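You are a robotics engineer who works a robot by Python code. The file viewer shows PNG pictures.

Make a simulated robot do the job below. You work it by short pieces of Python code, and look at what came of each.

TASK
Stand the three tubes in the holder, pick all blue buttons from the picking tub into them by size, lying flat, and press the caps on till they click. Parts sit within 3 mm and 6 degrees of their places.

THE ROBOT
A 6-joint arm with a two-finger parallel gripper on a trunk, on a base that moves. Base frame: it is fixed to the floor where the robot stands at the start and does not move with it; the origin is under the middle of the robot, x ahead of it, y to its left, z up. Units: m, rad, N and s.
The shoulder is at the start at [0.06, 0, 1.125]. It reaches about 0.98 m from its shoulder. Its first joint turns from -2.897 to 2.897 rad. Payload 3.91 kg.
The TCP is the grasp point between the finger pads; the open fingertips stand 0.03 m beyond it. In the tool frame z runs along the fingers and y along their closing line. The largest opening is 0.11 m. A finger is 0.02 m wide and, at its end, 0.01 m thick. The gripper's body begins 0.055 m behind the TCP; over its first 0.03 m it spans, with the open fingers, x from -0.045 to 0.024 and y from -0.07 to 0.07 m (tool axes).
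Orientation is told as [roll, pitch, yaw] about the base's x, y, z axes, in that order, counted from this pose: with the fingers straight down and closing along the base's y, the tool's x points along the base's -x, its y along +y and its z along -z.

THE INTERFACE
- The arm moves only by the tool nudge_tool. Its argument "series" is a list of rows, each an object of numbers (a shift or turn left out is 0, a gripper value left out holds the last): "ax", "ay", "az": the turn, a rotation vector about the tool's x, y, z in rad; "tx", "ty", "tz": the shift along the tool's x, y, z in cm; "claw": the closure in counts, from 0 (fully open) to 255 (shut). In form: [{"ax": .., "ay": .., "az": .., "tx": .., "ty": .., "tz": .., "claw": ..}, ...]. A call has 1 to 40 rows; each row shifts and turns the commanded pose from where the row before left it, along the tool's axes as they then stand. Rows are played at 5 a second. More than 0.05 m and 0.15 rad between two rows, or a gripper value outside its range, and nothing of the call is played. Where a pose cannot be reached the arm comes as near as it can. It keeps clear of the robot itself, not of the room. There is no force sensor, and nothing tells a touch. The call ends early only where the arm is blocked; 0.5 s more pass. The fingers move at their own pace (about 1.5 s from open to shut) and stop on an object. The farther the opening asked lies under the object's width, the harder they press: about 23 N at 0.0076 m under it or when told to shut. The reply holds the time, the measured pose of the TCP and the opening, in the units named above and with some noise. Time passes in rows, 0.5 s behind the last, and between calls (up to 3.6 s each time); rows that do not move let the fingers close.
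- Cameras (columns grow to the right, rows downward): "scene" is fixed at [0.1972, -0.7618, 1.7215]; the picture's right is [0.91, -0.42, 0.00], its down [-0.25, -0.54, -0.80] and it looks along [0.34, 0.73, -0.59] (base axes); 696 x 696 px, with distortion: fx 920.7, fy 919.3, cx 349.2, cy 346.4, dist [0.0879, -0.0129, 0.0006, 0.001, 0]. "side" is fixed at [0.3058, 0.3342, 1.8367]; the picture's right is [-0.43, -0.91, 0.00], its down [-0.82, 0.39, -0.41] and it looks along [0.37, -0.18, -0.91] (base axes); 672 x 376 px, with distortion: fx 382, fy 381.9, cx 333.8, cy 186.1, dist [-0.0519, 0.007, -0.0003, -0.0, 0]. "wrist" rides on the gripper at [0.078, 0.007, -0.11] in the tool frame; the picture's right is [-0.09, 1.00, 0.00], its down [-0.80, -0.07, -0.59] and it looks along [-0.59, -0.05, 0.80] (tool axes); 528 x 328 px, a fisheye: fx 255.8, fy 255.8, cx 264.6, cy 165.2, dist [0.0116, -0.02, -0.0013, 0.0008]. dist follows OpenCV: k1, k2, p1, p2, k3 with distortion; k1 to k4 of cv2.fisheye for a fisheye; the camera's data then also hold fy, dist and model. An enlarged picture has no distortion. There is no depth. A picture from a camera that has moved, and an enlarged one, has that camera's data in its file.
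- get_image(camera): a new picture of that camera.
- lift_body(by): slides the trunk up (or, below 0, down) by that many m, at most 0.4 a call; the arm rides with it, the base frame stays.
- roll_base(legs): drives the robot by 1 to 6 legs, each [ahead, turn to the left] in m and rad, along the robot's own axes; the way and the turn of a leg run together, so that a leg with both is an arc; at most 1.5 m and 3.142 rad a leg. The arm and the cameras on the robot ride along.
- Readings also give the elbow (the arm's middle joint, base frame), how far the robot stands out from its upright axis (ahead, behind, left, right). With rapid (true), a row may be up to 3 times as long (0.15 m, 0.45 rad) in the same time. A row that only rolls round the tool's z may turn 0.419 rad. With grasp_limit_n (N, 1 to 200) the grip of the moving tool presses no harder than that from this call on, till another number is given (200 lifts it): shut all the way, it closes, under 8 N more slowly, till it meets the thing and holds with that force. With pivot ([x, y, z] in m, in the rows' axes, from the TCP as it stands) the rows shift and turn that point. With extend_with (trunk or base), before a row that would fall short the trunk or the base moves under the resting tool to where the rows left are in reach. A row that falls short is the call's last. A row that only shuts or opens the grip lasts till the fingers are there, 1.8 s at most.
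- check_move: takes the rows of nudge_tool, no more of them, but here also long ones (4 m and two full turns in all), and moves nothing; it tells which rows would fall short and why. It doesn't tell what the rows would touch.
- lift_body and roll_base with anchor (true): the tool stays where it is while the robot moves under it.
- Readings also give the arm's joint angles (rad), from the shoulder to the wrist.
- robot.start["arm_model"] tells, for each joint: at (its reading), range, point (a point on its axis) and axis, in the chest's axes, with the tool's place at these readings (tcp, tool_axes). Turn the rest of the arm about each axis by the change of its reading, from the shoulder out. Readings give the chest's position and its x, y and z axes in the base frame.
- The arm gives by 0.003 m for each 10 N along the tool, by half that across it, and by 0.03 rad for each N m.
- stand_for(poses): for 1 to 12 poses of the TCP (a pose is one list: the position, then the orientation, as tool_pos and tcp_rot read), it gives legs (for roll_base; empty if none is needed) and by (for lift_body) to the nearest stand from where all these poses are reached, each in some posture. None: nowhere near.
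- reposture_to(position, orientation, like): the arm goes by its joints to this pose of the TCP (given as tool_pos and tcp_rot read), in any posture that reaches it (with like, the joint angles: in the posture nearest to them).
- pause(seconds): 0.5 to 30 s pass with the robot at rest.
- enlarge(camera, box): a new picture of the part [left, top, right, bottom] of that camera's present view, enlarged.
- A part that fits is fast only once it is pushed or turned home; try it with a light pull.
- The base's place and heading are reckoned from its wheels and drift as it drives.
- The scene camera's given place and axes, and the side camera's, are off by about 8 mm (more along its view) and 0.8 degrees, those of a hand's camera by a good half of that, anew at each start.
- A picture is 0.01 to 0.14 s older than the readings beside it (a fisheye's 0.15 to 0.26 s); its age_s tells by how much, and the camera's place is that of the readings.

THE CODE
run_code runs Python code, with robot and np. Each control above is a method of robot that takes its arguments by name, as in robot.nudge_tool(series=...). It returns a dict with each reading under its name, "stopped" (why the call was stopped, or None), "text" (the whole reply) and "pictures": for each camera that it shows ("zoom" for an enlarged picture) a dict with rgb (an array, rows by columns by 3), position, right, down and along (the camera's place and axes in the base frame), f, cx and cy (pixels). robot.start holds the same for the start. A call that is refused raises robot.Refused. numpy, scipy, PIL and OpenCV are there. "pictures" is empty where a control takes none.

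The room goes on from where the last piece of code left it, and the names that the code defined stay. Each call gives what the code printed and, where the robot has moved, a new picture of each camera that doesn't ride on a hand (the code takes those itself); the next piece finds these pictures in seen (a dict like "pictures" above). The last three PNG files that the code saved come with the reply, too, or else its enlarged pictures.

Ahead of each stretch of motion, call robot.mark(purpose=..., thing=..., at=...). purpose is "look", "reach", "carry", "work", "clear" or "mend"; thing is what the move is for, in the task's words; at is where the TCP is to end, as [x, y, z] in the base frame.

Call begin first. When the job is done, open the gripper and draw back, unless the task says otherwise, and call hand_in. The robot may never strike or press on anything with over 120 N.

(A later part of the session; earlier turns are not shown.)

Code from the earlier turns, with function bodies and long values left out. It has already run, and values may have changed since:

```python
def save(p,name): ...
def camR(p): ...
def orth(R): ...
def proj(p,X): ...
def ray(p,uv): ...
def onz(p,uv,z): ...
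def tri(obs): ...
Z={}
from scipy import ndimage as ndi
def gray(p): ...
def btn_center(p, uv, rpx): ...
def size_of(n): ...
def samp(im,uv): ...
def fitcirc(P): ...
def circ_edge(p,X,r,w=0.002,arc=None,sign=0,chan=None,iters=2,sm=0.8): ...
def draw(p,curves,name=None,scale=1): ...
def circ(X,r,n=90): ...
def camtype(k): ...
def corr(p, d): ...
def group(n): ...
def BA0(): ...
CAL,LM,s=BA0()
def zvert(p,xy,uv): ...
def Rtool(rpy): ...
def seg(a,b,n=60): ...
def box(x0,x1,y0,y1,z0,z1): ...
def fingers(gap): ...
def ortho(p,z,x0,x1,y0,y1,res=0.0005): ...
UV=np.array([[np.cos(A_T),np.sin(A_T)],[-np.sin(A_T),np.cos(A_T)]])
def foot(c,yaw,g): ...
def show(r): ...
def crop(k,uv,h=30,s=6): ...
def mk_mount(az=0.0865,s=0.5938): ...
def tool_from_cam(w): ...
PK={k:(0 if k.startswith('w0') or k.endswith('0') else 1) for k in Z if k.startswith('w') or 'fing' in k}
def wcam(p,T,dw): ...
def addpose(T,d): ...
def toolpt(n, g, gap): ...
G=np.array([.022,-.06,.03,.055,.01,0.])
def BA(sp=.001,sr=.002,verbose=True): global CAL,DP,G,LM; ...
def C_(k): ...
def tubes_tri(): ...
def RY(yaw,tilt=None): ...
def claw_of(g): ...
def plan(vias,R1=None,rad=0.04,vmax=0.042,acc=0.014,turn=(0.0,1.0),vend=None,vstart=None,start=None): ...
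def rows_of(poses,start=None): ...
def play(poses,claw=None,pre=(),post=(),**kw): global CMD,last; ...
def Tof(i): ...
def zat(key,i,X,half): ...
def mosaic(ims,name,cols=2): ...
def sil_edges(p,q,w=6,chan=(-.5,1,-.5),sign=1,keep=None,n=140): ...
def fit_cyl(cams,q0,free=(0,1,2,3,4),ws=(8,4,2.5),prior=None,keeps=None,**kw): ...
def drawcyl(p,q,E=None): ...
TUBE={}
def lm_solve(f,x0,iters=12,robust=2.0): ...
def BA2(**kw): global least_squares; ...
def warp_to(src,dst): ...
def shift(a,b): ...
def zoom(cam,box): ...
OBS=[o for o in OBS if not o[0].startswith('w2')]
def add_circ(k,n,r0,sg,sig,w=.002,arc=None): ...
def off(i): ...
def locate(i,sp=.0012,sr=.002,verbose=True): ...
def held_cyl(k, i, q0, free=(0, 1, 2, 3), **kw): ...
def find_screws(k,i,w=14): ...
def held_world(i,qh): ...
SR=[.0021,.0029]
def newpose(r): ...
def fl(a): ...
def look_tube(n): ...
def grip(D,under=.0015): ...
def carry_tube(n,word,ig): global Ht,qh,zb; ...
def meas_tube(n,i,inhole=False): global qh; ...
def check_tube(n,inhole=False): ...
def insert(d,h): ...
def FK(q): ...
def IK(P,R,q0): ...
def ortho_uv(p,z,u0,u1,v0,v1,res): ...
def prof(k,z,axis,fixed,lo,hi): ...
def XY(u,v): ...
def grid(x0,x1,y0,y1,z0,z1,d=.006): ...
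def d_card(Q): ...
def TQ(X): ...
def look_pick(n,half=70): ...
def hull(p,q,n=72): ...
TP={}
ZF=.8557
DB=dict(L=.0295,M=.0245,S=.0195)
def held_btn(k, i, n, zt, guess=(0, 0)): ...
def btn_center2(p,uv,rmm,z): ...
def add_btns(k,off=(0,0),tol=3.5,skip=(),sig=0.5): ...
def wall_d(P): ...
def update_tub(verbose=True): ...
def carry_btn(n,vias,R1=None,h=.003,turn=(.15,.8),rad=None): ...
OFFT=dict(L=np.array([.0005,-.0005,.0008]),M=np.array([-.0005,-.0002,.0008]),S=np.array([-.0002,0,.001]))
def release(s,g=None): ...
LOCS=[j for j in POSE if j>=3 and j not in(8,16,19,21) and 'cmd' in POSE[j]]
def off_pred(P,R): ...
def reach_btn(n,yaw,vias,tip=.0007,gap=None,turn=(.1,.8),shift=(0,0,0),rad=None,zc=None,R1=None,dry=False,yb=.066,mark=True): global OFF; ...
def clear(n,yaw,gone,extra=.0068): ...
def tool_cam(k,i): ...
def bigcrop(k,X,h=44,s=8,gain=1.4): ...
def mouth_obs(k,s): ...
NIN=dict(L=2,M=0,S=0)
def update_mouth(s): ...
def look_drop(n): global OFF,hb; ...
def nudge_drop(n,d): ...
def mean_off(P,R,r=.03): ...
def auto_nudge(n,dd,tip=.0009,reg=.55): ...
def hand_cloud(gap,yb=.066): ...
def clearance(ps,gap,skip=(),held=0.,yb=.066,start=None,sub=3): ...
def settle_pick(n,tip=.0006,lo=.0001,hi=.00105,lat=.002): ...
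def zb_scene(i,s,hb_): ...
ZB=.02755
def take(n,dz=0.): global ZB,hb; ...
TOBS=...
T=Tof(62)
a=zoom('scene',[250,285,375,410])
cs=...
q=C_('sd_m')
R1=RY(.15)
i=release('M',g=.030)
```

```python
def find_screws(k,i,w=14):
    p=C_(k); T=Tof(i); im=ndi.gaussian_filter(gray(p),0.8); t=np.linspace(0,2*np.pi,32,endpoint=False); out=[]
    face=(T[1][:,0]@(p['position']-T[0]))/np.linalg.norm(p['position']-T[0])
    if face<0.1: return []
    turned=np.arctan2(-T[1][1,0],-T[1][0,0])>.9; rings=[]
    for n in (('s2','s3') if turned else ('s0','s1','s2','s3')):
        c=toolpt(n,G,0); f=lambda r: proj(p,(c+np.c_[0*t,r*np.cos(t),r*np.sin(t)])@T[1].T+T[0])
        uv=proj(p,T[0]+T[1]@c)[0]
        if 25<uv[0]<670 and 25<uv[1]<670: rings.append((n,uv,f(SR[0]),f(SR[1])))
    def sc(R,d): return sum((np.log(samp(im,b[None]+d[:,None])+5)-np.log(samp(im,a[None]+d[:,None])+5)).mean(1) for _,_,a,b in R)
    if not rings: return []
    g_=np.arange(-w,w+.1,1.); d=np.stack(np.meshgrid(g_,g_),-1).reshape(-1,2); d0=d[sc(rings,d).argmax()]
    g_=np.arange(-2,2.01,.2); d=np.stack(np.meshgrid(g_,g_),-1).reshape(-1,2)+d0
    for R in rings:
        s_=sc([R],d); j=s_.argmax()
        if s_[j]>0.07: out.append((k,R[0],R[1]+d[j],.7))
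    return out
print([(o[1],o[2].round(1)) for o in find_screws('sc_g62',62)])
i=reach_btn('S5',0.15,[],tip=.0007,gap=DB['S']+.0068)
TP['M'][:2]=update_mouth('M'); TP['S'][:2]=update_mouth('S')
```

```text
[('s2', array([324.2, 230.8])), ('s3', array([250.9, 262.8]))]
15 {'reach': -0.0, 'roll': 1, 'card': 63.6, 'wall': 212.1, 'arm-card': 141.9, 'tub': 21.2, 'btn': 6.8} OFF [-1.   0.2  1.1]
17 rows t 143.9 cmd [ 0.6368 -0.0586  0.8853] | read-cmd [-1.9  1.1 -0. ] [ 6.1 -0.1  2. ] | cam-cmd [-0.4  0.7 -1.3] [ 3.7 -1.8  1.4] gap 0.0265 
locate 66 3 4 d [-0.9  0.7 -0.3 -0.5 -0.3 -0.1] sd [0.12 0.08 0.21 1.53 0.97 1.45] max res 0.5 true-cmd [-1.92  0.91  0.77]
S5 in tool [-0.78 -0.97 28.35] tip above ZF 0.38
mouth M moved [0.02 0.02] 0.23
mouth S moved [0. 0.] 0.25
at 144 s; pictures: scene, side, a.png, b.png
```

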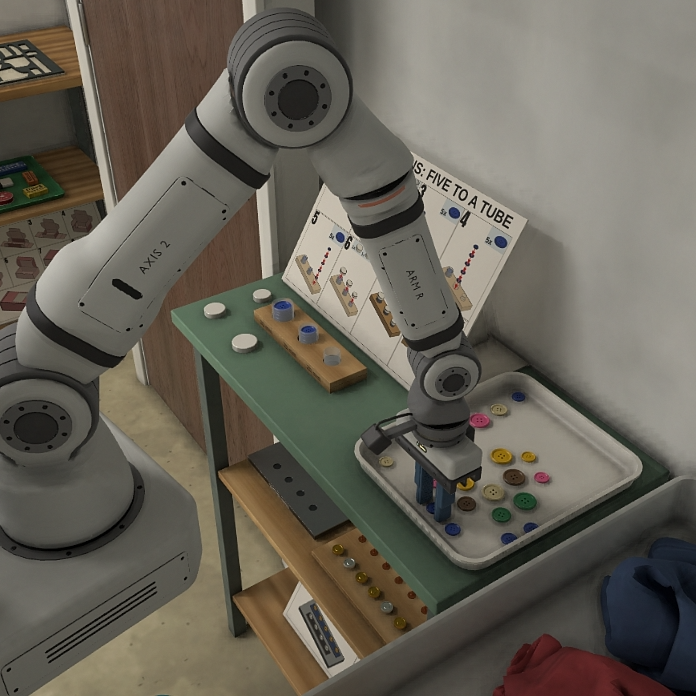

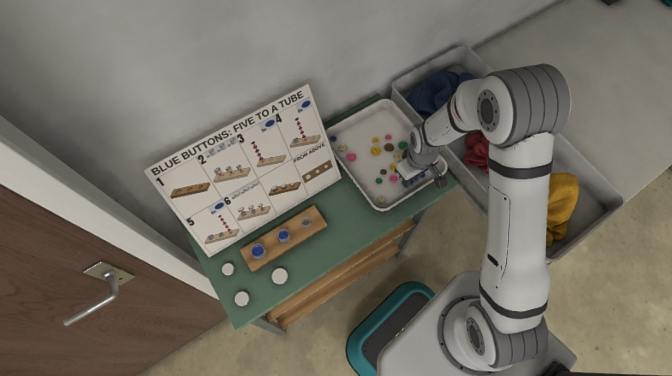

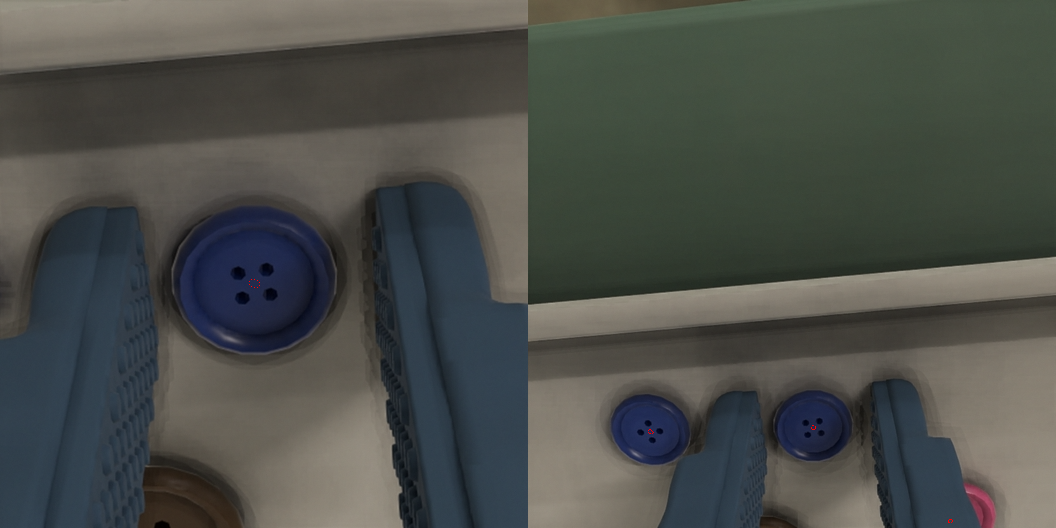

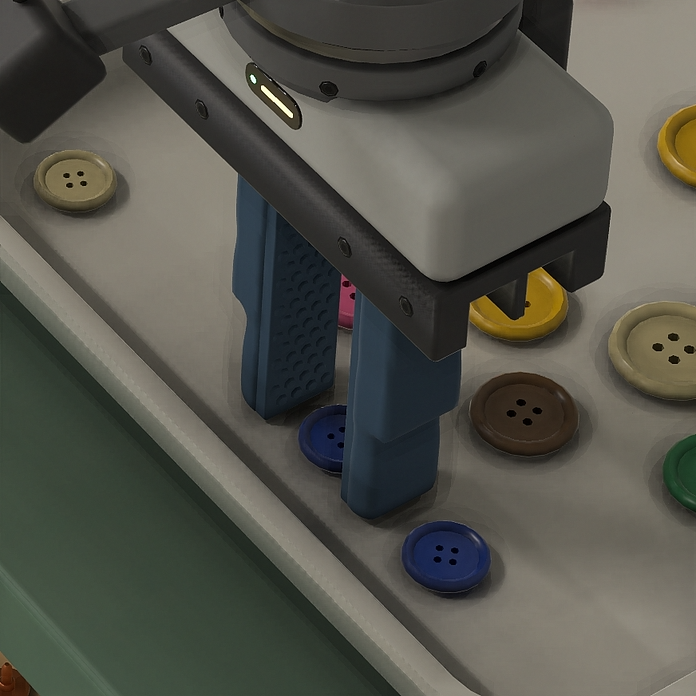

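```python
take('S5')
OFFT['S']=np.array([-.0009,.0006,.0005])
r=carry_btn('S5',[],h=.0024); update_tub(); i,dd=look_drop('S5'); LOCS.append(i)
```

```text
2 rows t 144.7 cmd [ 0.6368 -0.0586  0.8853] | read-cmd [-1.6  1.2 -0.3] [ 6.1 -0.1  2. ] | cam-cmd [-0.2  0.7 -1.6] [ 3.6 -1.5  1.4] gap 0.0195 
held [-0.78  0.1  28.35] False tip above floor 0.38
13 {'reach': -0.0, 'roll': 1, 'card': 60.7, 'wall': 212.4, 'arm-card': 139.1, 'tubes': 33.1, 'tub': 21.5, 'btn': 10.2}
15 rows t 148.1 cmd [0.6368 0.2603 0.9193] | read-cmd [ 0.8  1.9 -1.9] [ 6.1 -0.1  2. ] | cam-cmd [-1.   0.9 -1.1] [ 4.2 -0.2  1.2] gap 0.0195 
tub shift [-0.    0.   -0.03] seen 19 moved {} unseen []
w68_capL capL [-0.19  0.29  0.  ] D 40.01 0.064
mouth in wrist [-0.2  -0.13  0.  ] 0.02
locate 68 2 4 d [ 0.2 -0.2 -0.5 -0.8 -1.8  0.2] sd [0.09 0.14 0.16 1.24 1.19 1.26] max res 0.6 true-cmd [-0.69  0.42 -0.01]
held [-1.59  1.95 28.35] False button - mouth [0.79 1.9 ] tip over rim 1.89 bottom over rim 1.55
at 148 s; pictures: scene, side, a.png
```

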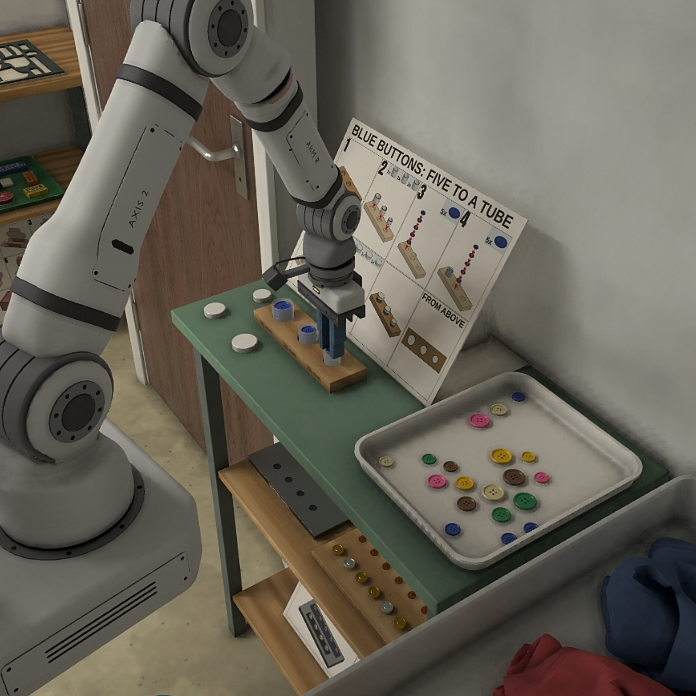

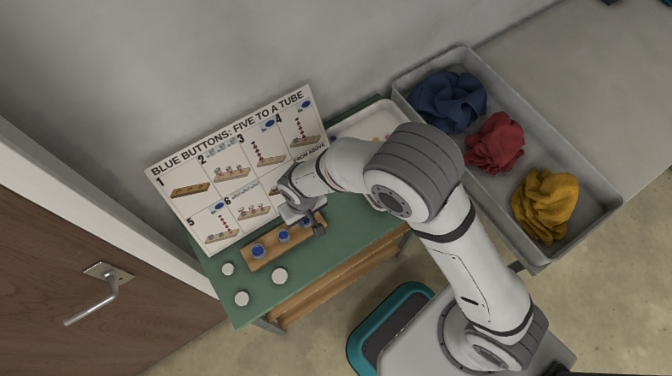

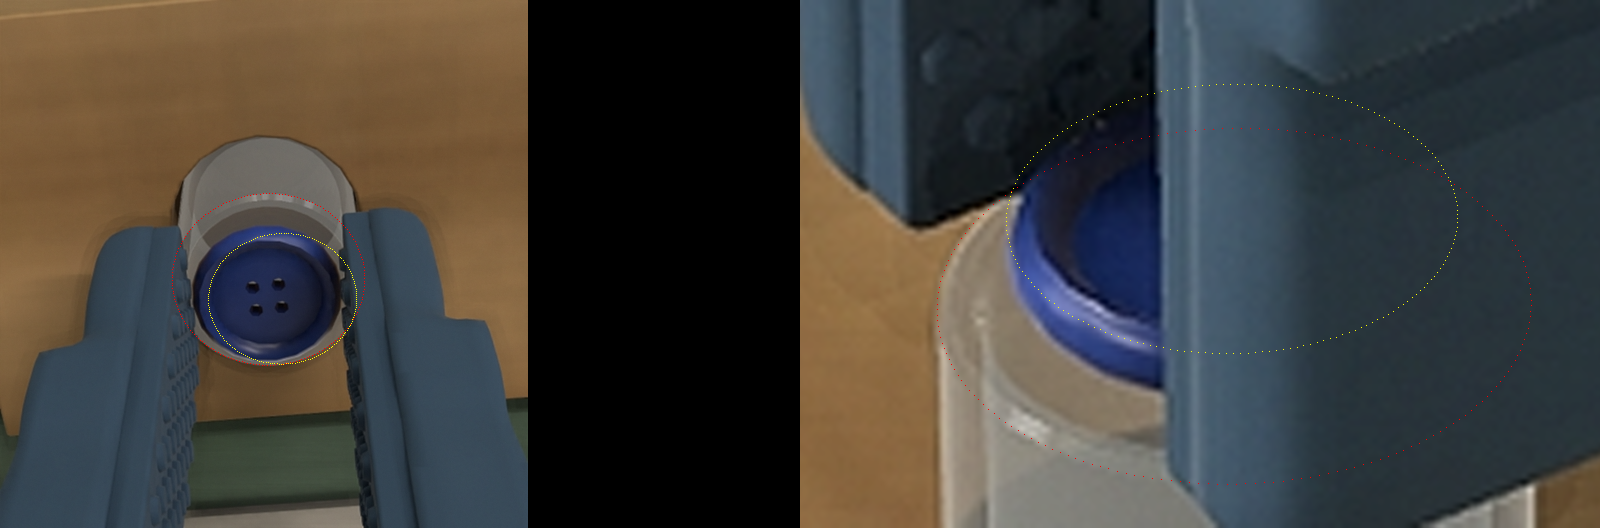

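```python
def held_btn(k,i,n,zt,guess=(0,0)):
    T=Tof(i); p=C_(k); best=None
    for dx in (0,.0007,-.0007):
        X=T[0]+T[1]@[guess[0]+dx,.0001,zt]; uv=proj(p,X)[0]
        for rr in (.235,.2): uv,ok=btn_center2(p,uv,DB[n[0]]*1000*rr,X[2])
        if ok: break
    o=T[1].T@(p['position']-T[0]); d=T[1].T@ray(p,uv)[0]; return o+d*(zt-o[2])/d[2],ok
hb,ok=held_btn('w68_t',68,'S5',ZB,(-.0008,0)); T=Tof(68); X=T[0]+T[1]@hb; dd=np.r_[(X-TP['S'])[:2],dd[2]]; print(hb*1000,ok,dd*1000, held_btn('w67_b',67,'S5',ZB,(-.0008,0)))
cs=[circ(TP['S'],TUBE['S'][4],200),(circ(X-[0,0,.0004],DB['S']/2,200),(255,255,0))]
mosaic([draw(C_('w68_t'),cs),draw(bigcrop('sc_g68',TP['S']+[0,0,.002],44,6,1.3),cs)[:,100:900]],'a.png')
```

```text
[-0.6062368   0.04932332 28.35043661] True [ 0.10642109 -0.12900802  1.88738378] (array([-0.00051574, -0.00069119,  0.02835044]), True)
at 148 s; pictures: a.png
```

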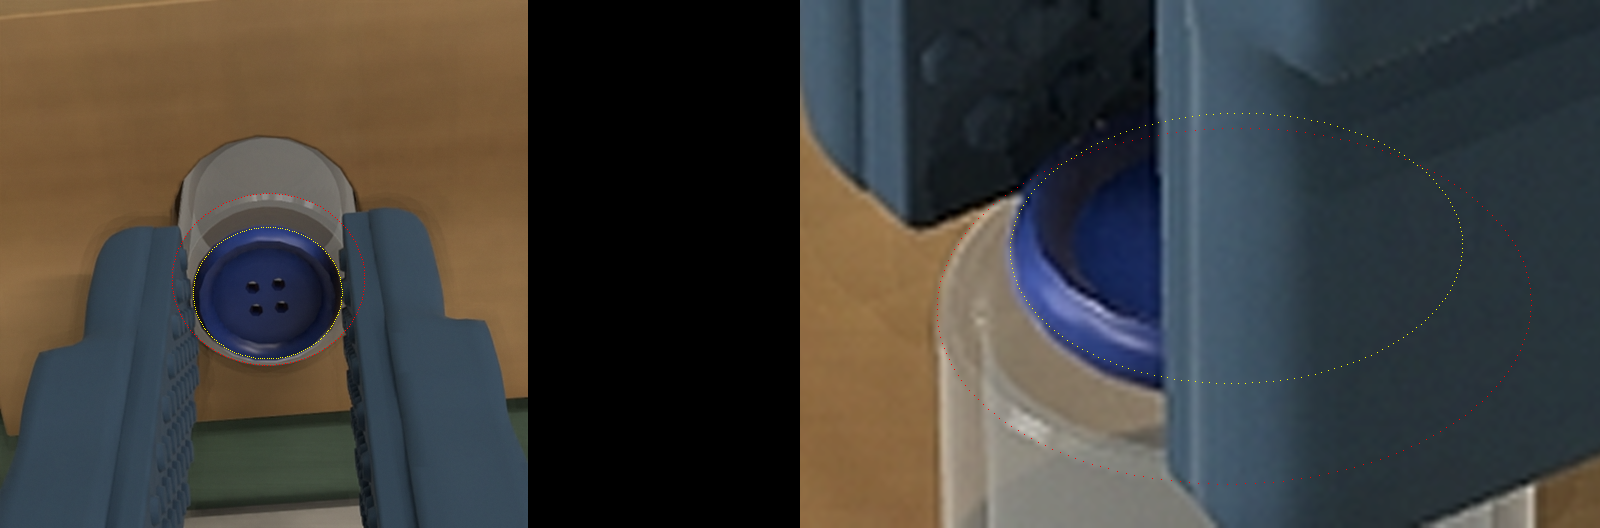

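```python
i=release('S',g=DB['S']+.0068); NIN['S']=1
```

```text
2 rows t 148.9 cmd [0.6368 0.2603 0.9193] | read-cmd [ 0.9  2.  -2.2] [ 6.1 -0.1  2. ] | cam-cmd [-0.8  1.  -1.4] [ 4.1 -0.1  1.2] gap 0.0264
at 149 s; pictures: scene, side, a.png
```

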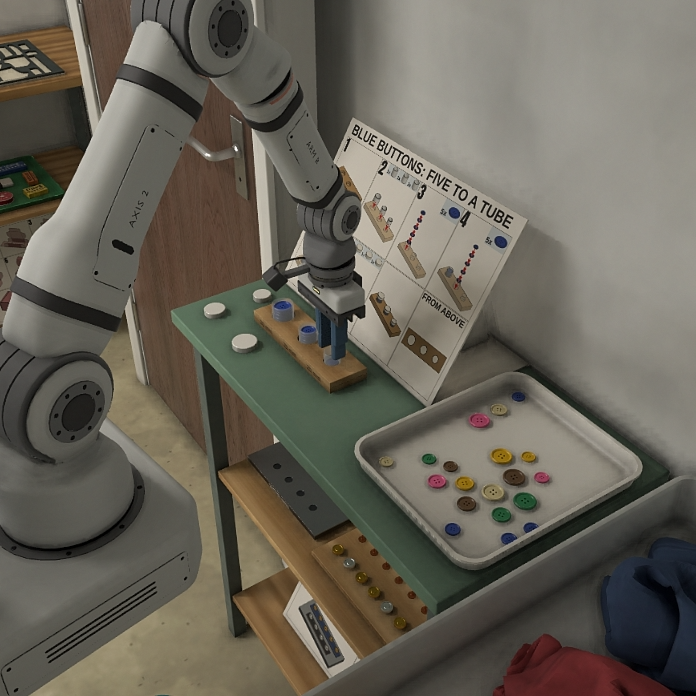

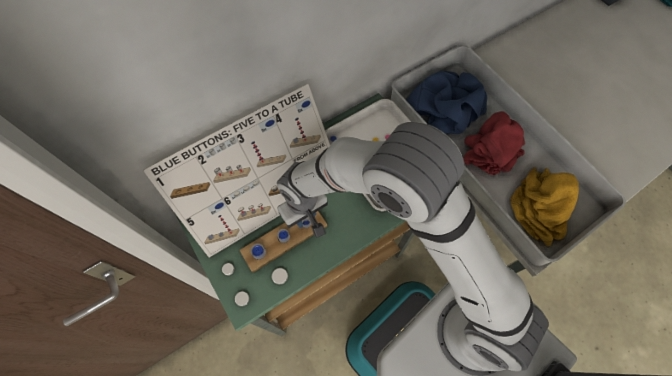

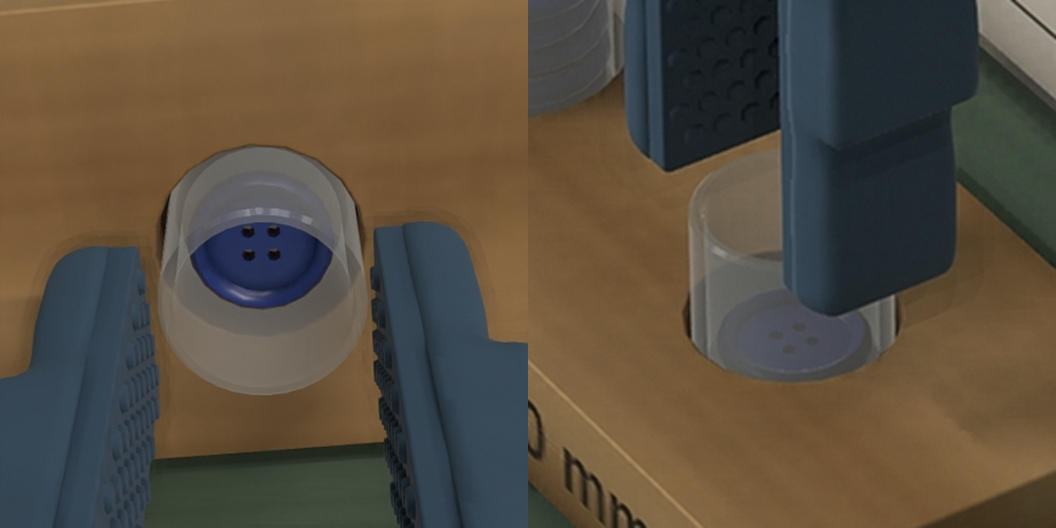

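```python
i=reach_btn('S4',0.15,[],tip=.0007)
TP['S'][:2]=update_mouth('S')
```

```text
15 {'reach': -0.0, 'roll': 1, 'card': 62.4, 'wall': 212.8, 'arm-card': 140.8, 'tub': 19.0, 'btn': 18.3} OFF [-1.4  0.3  1. ]
17 rows t 152.4 cmd [ 0.641  -0.0991  0.8854] | read-cmd [-2.   1.1 -1.4] [ 6.1 -0.1  2. ] | cam-cmd [-1.6  1.5 -1. ] [ 3.5 -1.4  0.8] gap 0.0264 
locate 70 1 4 d [-1.4  1.9 -0.4 -0.5 -1.   0.1] sd [0.17 0.16 0.27 1.56 1.34 1.49] max res 0.3 true-cmd [-2.75  2.13  0.59]
S4 in tool [-1.03 -2.16 28.25] tip above ZF 0.28
mouth S moved [0.01 0.01] 0.26
at 152 s; pictures: scene, side, a.png, b.png
```

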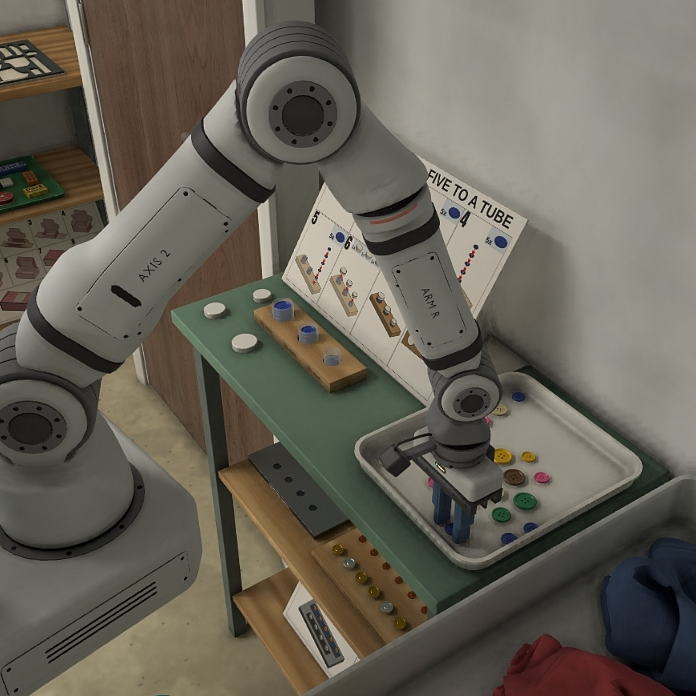

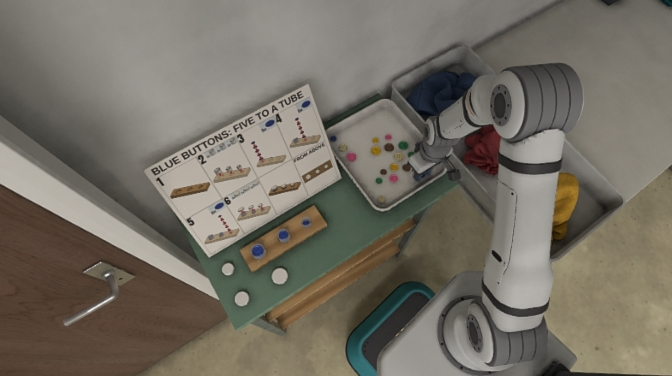

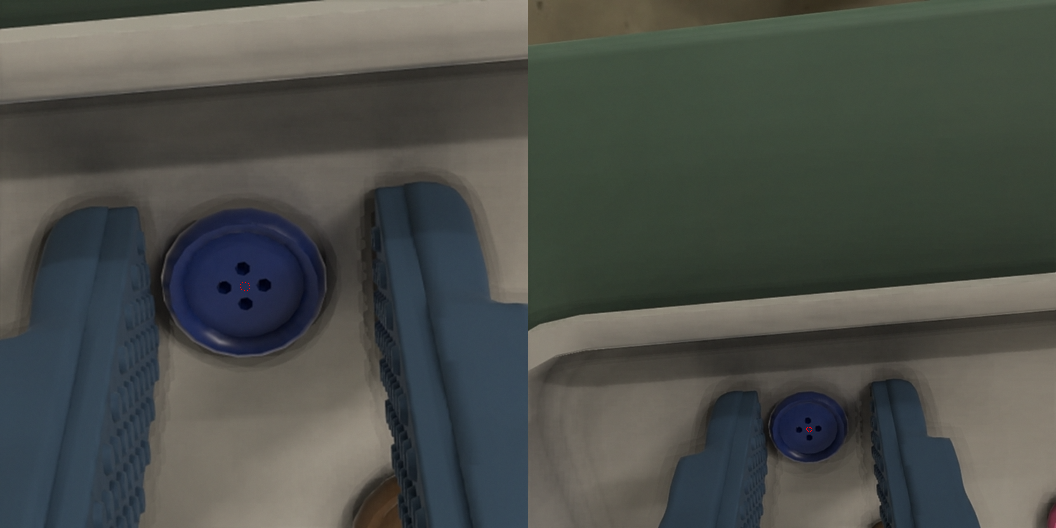

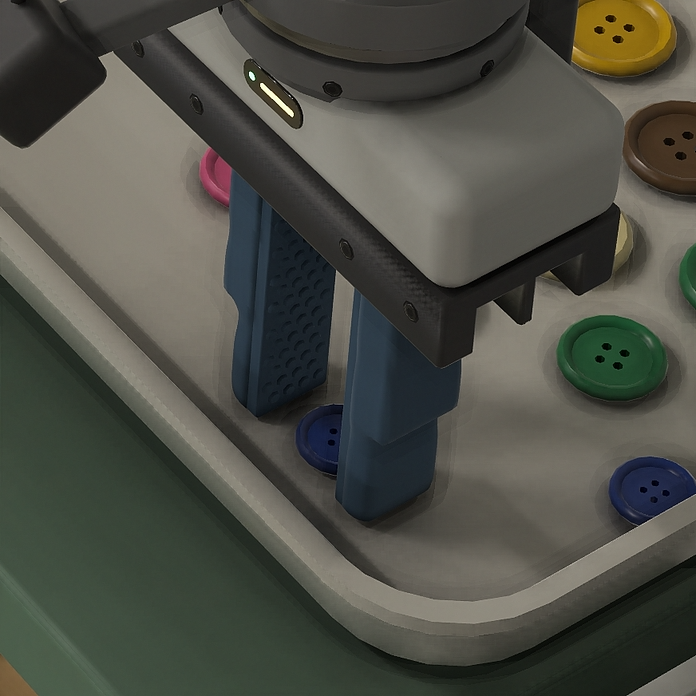

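```python
take('S4')
OFFT['S']=np.array([-.0009,.0008,.0002])
r=carry_btn('S4',[],h=.0022); update_tub(); i,dd=look_drop('S4'); LOCS.append(i)
```

```text
2 rows t 153.3 cmd [ 0.641  -0.0991  0.8854] | read-cmd [-1.8  1.1 -1.7] [ 6.1 -0.1  2. ] | cam-cmd [-1.4  1.5 -1.2] [ 3.5 -1.   0.9] gap 0.019 
held [-0.82  0.1  28.25] True tip above floor 0.28
14 {'reach': -0.0, 'roll': 1, 'card': 61.1, 'wall': 212.9, 'arm-card': 139.5, 'tubes': 33.2, 'tub': 19.3, 'btn': 18.5}
16 rows t 156.7 cmd [0.6368 0.2601 0.9194] | read-cmd [ 1.1 -0.2 -1.4] [ 6.1 -0.1  2. ] | cam-cmd [-1.6 -0.7 -1. ] [ 2.9 -2.5  1.8] gap 0.019 
tub shift [ 0.    0.   -0.02] seen 18 moved {} unseen []
w72_capL capL [0.27 0.4  0.  ] D 39.71 0.056
mouth in wrist [-0.42  0.41  0.  ] 0.023
locate 72 2 4 d [-0.9 -1.3 -0.3  0.5 -2.1 -0.1] sd [0.1  0.14 0.16 1.23 1.21 1.26] max res 1.0 true-cmd [-1.8  -0.52 -0.07]
held [-0.87  0.03 28.25] True button - mouth [-0.76 -1.24] tip over rim 1.93 bottom over rim 1.69
at 157 s; pictures: scene, side, a.png
```

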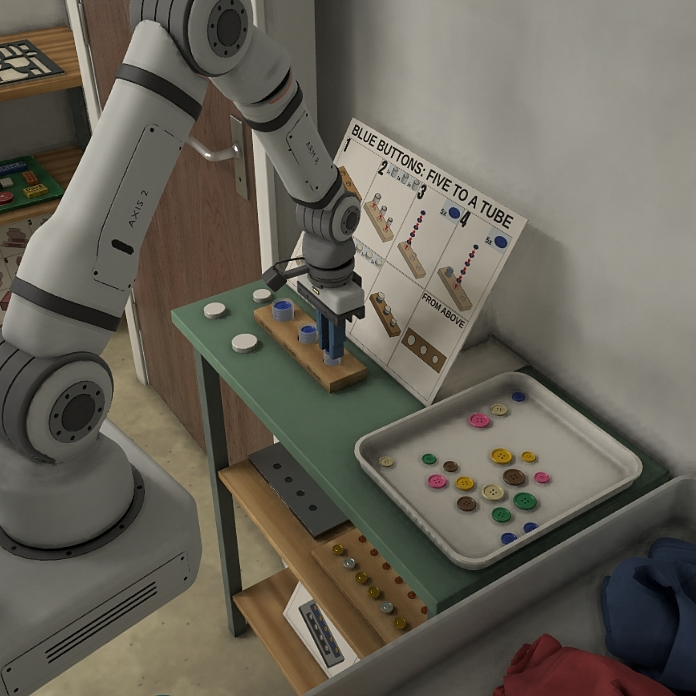

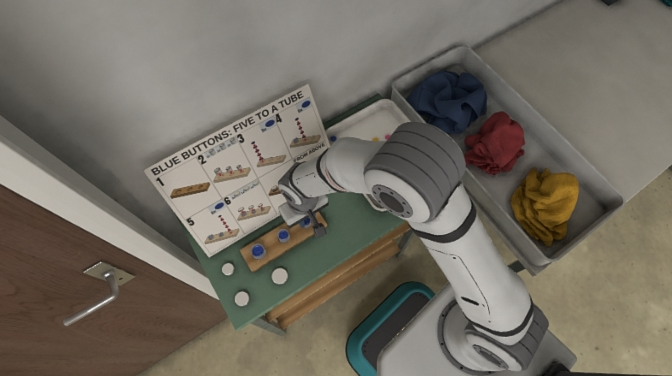

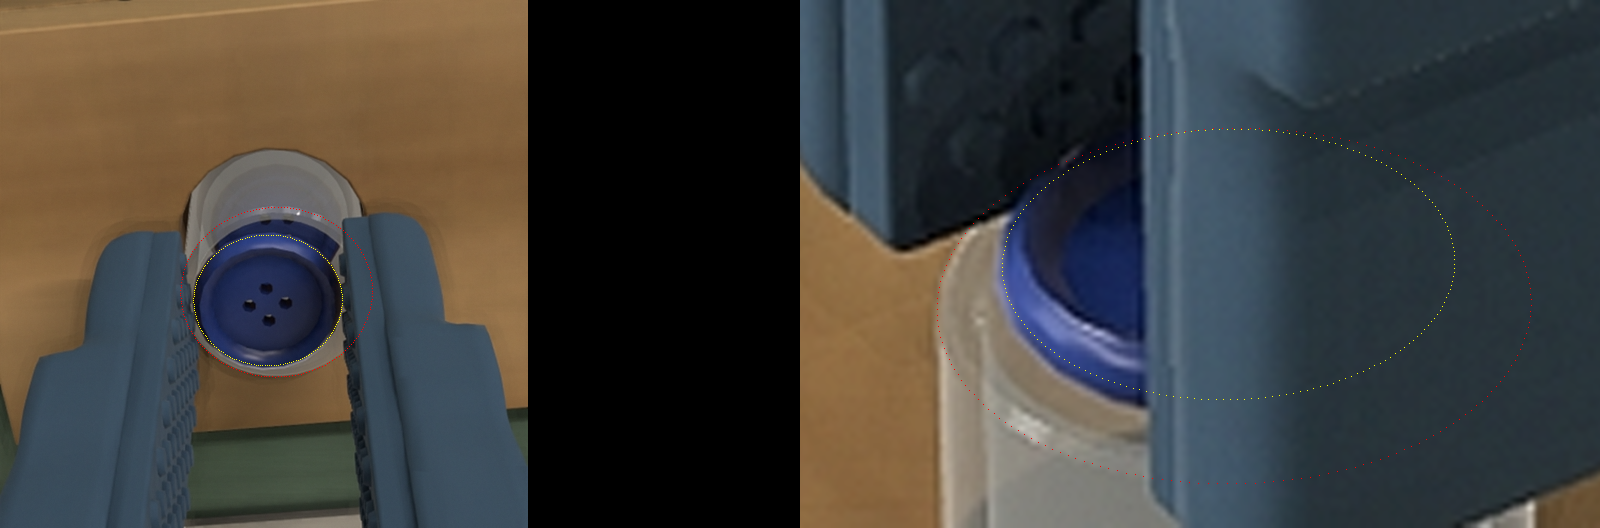

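```python
dd=nudge_drop('S4',[.00048,.00085,-.0007])
```

```text
4 rows t 157.5 cmd [0.6373 0.261  0.9187] | read-cmd [ 1.1 -0.6 -1.5] [ 6.1 -0.1  2. ] | cam-cmd [-1.4 -1.3 -0.8] [ 2.8 -1.1  0.7] gap 0.019 
w73_capL capL [0.23 0.69 0.  ] D 39.74 0.075
mouth in wrist [-0.15  0.17  0.  ] 0.02
locate 73 2 4 d [ 0.4 -1.4  0.1 -0.7 -1.1  0.3] sd [0.09 0.14 0.16 1.23 1.18 1.25] max res 0.3 true-cmd [-0.53 -0.62  0.3 ]
held [-0.91  0.06 28.25] True button - mouth [ 0.99 -0.49] tip over rim 1.6 bottom over rim 1.36
at 158 s; pictures: scene, side, a.png
```

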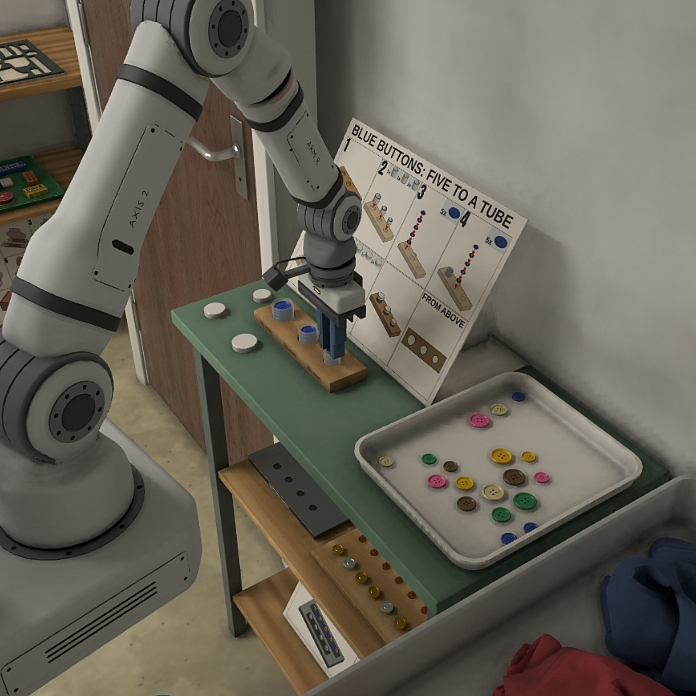

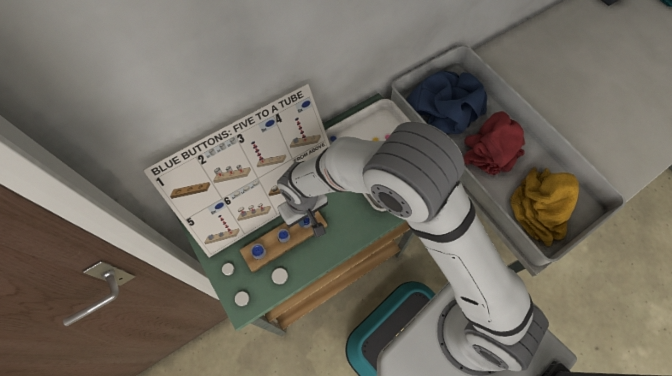

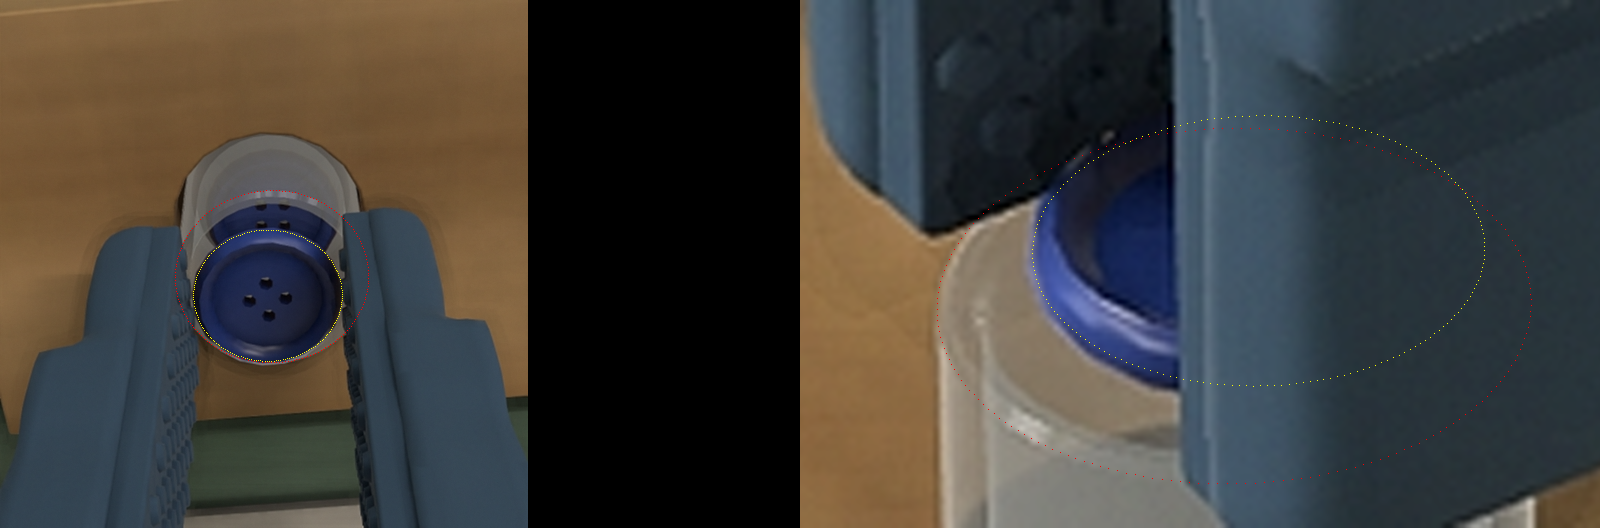

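```python
dd=nudge_drop('S4',[-.00062,.00031,-.0003])
```

```text
4 rows t 158.4 cmd [0.6366 0.2613 0.9184] | read-cmd [-0.4 -0.3 -0.8] [ 6.1 -0.1  2. ] | cam-cmd [-1.3 -0.5 -0.6] [ 2.6 -2.2  0.3] gap 0.019 
w74_capL capL [0.24 0.68 0.  ] D 39.6 0.114
mouth in wrist [-0.12  0.04  0.  ] 0.02
locate 74 2 4 d [-0.2 -0.9  0.  -1.  -1.   0.4] sd [0.09 0.14 0.16 1.24 1.18 1.25] max res 0.4 true-cmd [-1.07 -0.14  0.24]
held [-0.86  0.03 28.25] True button - mouth [-0.2   0.25] tip over rim 1.24 bottom over rim 0.99
at 158 s; pictures: scene, side, a.png
```

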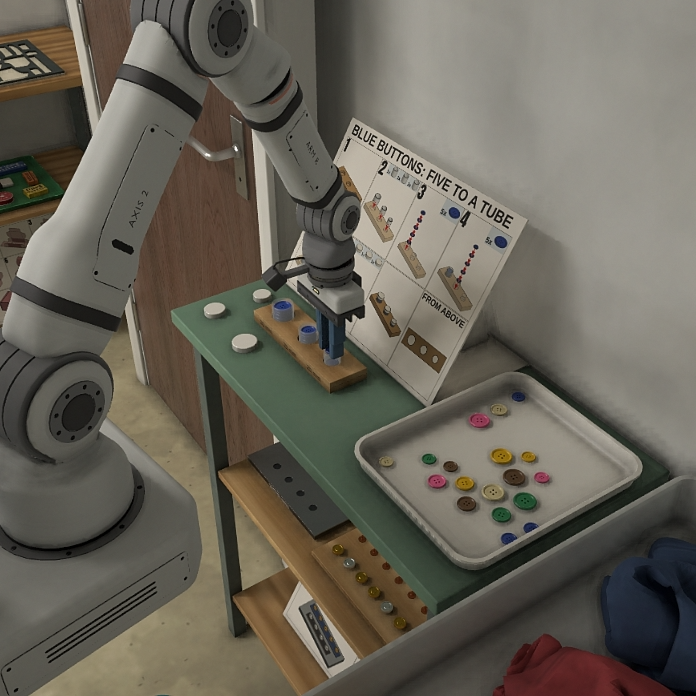

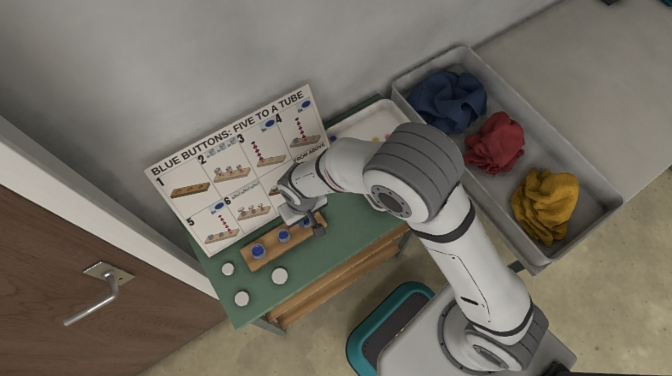

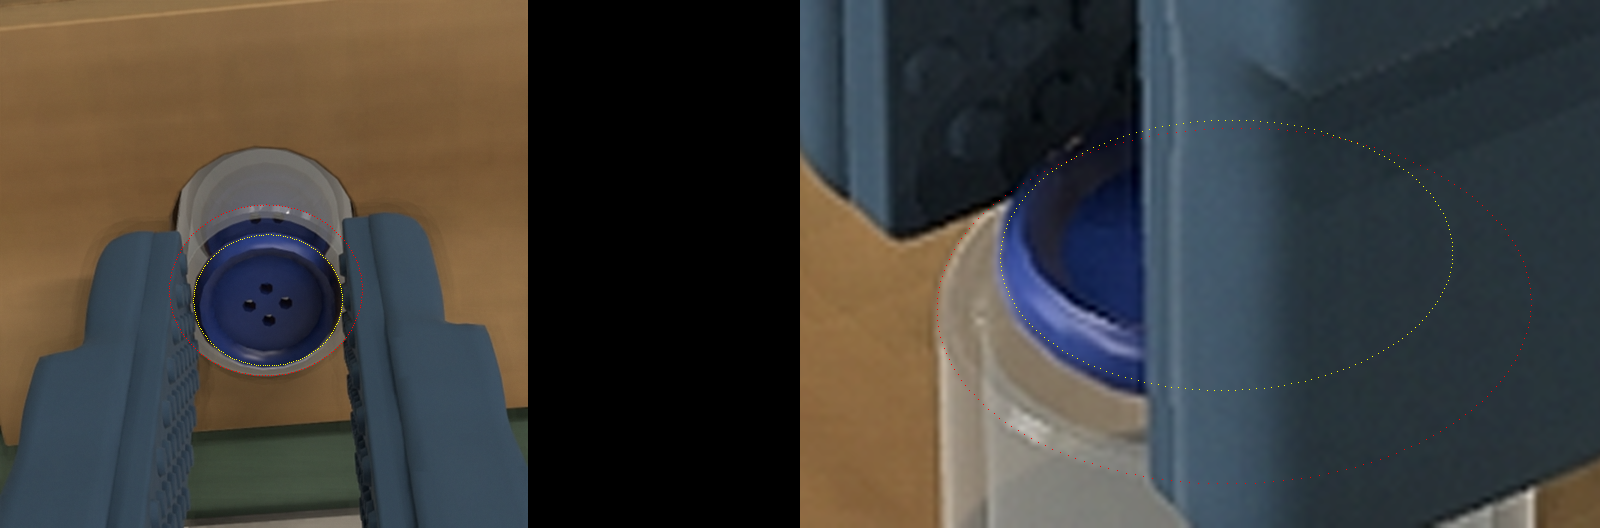

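```python
i=release('S',g=DB['S']+.0068); NIN['S']=2
print(UV@LM['S3'][:2],UV@LM['S2'][:2],wall_d(np.array([LM['S3'][:2],LM['S2'][:2]]))+.003)
for y in (92,98.6,104): print(y,end=' '); reach_btn('S3',np.radians(y),[],dry=True,turn=(.08,.8),tip=.0007,shift=np.r_[XY(-.0012,.004),0])
```

```text
2 rows t 159.2 cmd [0.6366 0.2613 0.9184] | read-cmd [-0.2 -0.2 -1. ] [ 6.1 -0.1  2. ] | cam-cmd [-1.1 -0.5 -0.8] [ 2.5 -2.1  0.3] gap 0.0264 
[ 0.66502067 -0.24246355] [ 0.69923495 -0.24487385] [0.01764055 0.01525473]
92 19 {'reach': -0.0, 'roll': 1, 'card': 61.8, 'wall': 179.9, 'arm-card': 140.2, 'tub': 5.6, 'btn': 2.2} OFF [-1.3  0.3  0.7]
98.6 20 {'reach': -0.0, 'roll': 0.94, 'card': 61.8, 'wall': 179.7, 'arm-card': 140.1, 'tub': 8.2, 'btn': 1.7} OFF [-1.3  0.3  0.6]
104 20 {'reach': -0.0, 'roll': 0.84, 'card': 61.8, 'wall': 179.6, 'arm-card': 140.2, 'tub': 6.0, 'btn': 0.9} OFF [-1.3  0.3  0.6]
at 159 s; pictures: scene, side, a.png
```

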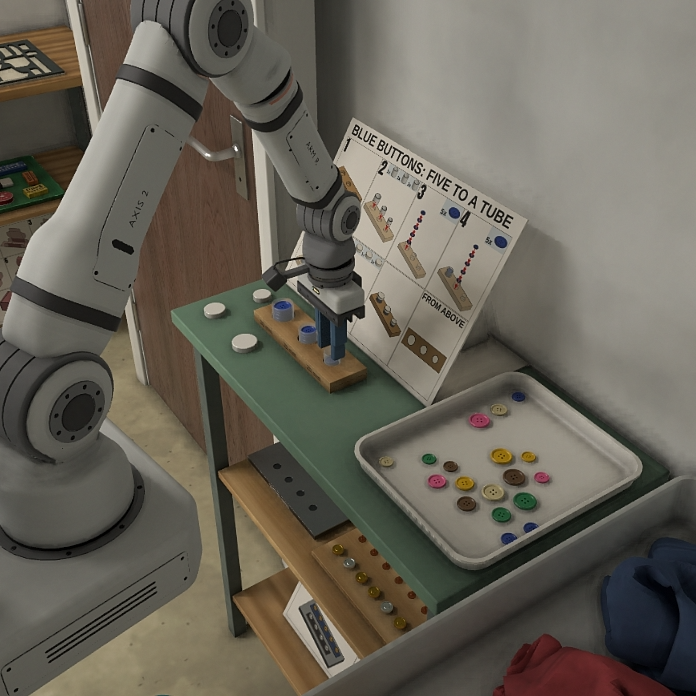

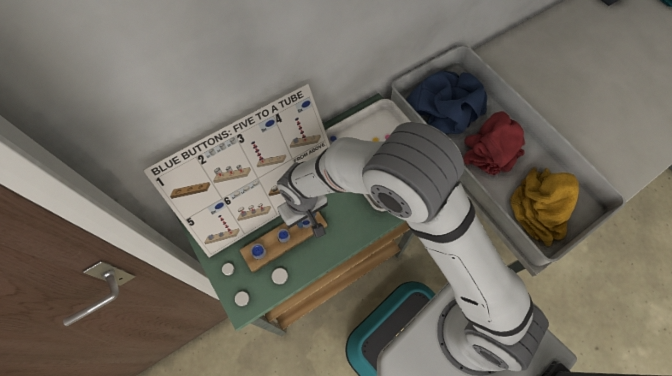

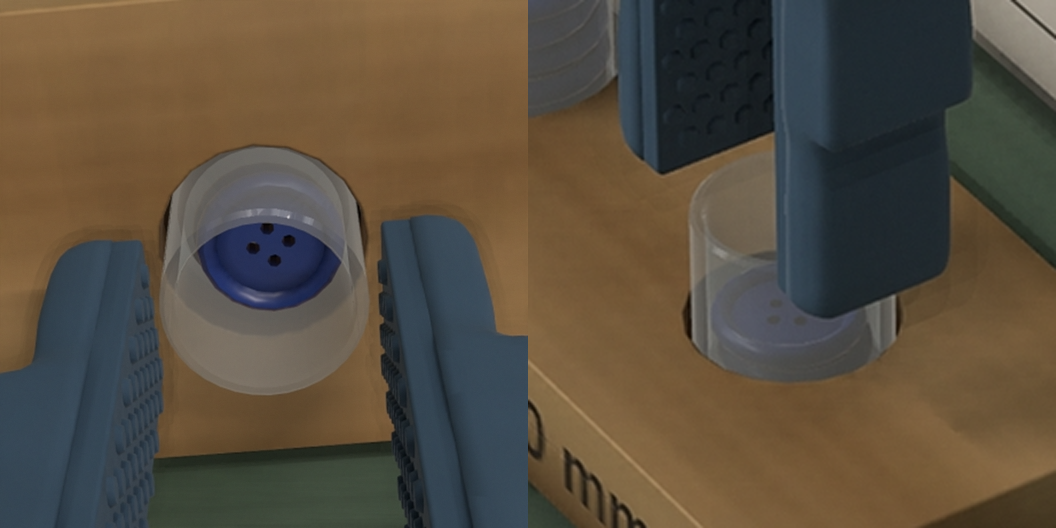

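```python
SH=np.r_[XY(-.0012,.004),0]
i=reach_btn('S3',np.radians(95),[],turn=(.08,.8),tip=.0068,shift=SH)
TP['S'][:2]=update_mouth('S')
T=Tof(i); print('S2 in tool',(T[1].T@(LM['S2']-T[0])*1000).round(2),'want shift',((LM['S3']+SH-T[0])[:2]*1000).round(2))
```

```text
19 {'reach': -0.0, 'roll': 1.0, 'card': 61.8, 'wall': 179.8, 'arm-card': 140.2, 'tub': 7.6, 'btn': 2.5} OFF [-1.3  0.3  0.6]
21 rows t 163.5 cmd [ 0.6932 -0.1373  0.8919] | read-cmd [-1.3 -1.   0.1] [-1.6 -4.2 -1.1] | cam-cmd [-2.5 -1.2 -0.5] [-0.6 -3.9 -5.4] gap 0.0264 
locate 76 3 2 d [-1.  -1.3  0.5 31.6  1.6  1.2] sd [0.11 0.24 0.4  1.56 1.59 1.84] max res 1.7 true-cmd [-2.29 -0.93  1.11]
S3 in tool [ 3.8  -2.36 35.14] tip above ZF 7.26
mouth S moved [ 0.02 -0.17] 0.26
S2 in tool [  4.01 -36.66  35.31] want shift [0.98 1.27]
at 164 s; pictures: scene, side, a.png, b.png
```

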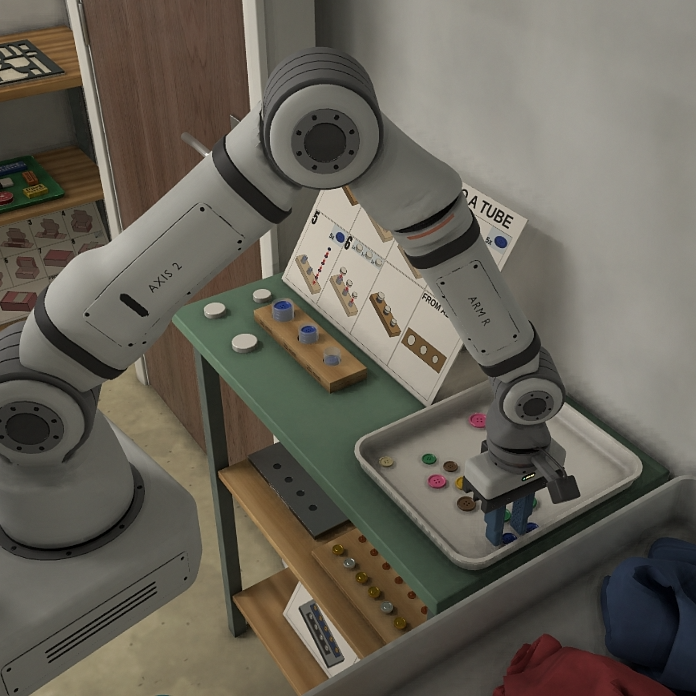

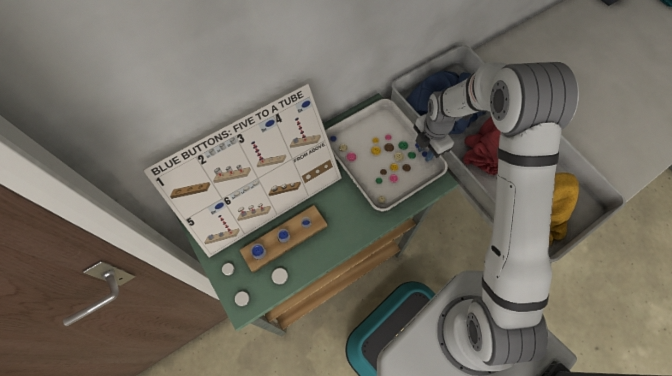

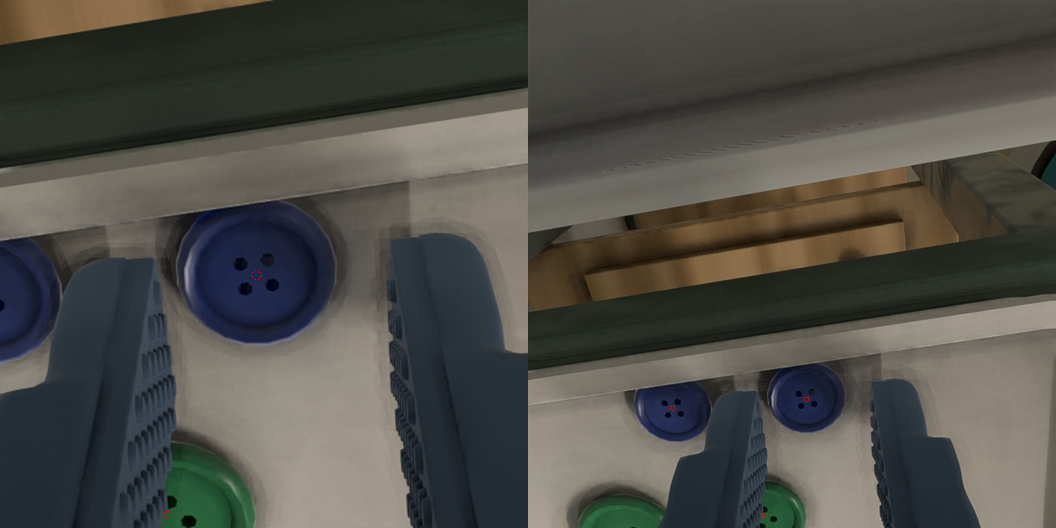

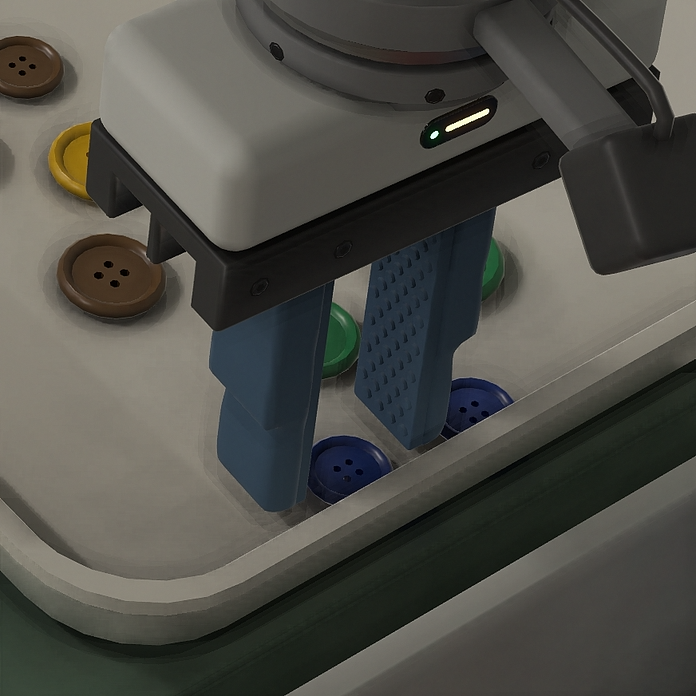

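```python
print([(o[1],o[2].round(1)) for o in TOBS if o[0]=='sc_g76'],[(o[0],o[1],o[2].round(1)) for o in OBS if PK.get(o[0])==76])
mosaic([crop('sc_g76',uv,25,6) for uv in ((259.5,287.5),(343,249.5),(541.5,160))],'c.png',3)
TOBS=[o for o in TOBS if o[0]!='sc_g76']+[('sc_g76','s3',np.array([259.5,287.5]),1.),('sc_g76','s2',np.array([343,249.5]),1.),('sc_g76','s1',np.array([541.5,160]),1.)]
locate(76); T=Tof(76); print('S3 in tool',(T[1].T@(LM['S3']-T[0])*1000).round(2),'S2',(T[1].T@(LM['S2']-T[0])*1000).round(2),'tip',(T[0][2]-.03-ZF)*1000,'want shift',((LM['S3']+SH-T[0])[:2]*1000).round(2))
```

```text
[('s2', array([353.7, 262.6])), ('s3', array([268.8, 300.6]))] [('w76_b', 'S3', array([255.9, 273.9])), ('w76_a', 'S2', array([144.3, 407.9])), ('w76_a', 'S3', array([278. , 398.3]))]
locate 76 3 3 d [-1.1 -0.1  0.4  0.3 -0.  -0.5] sd [0.1  0.21 0.35 1.27 1.52 1.68] max res 0.5 true-cmd [-2.37  0.23  1.04]
S3 in tool [ 3.86 -2.38 35.17] S2 [  4.01 -36.68  35.31] tip 7.1900845491266185 want shift [1.06 0.11]
at 164 s; pictures: c.png
```

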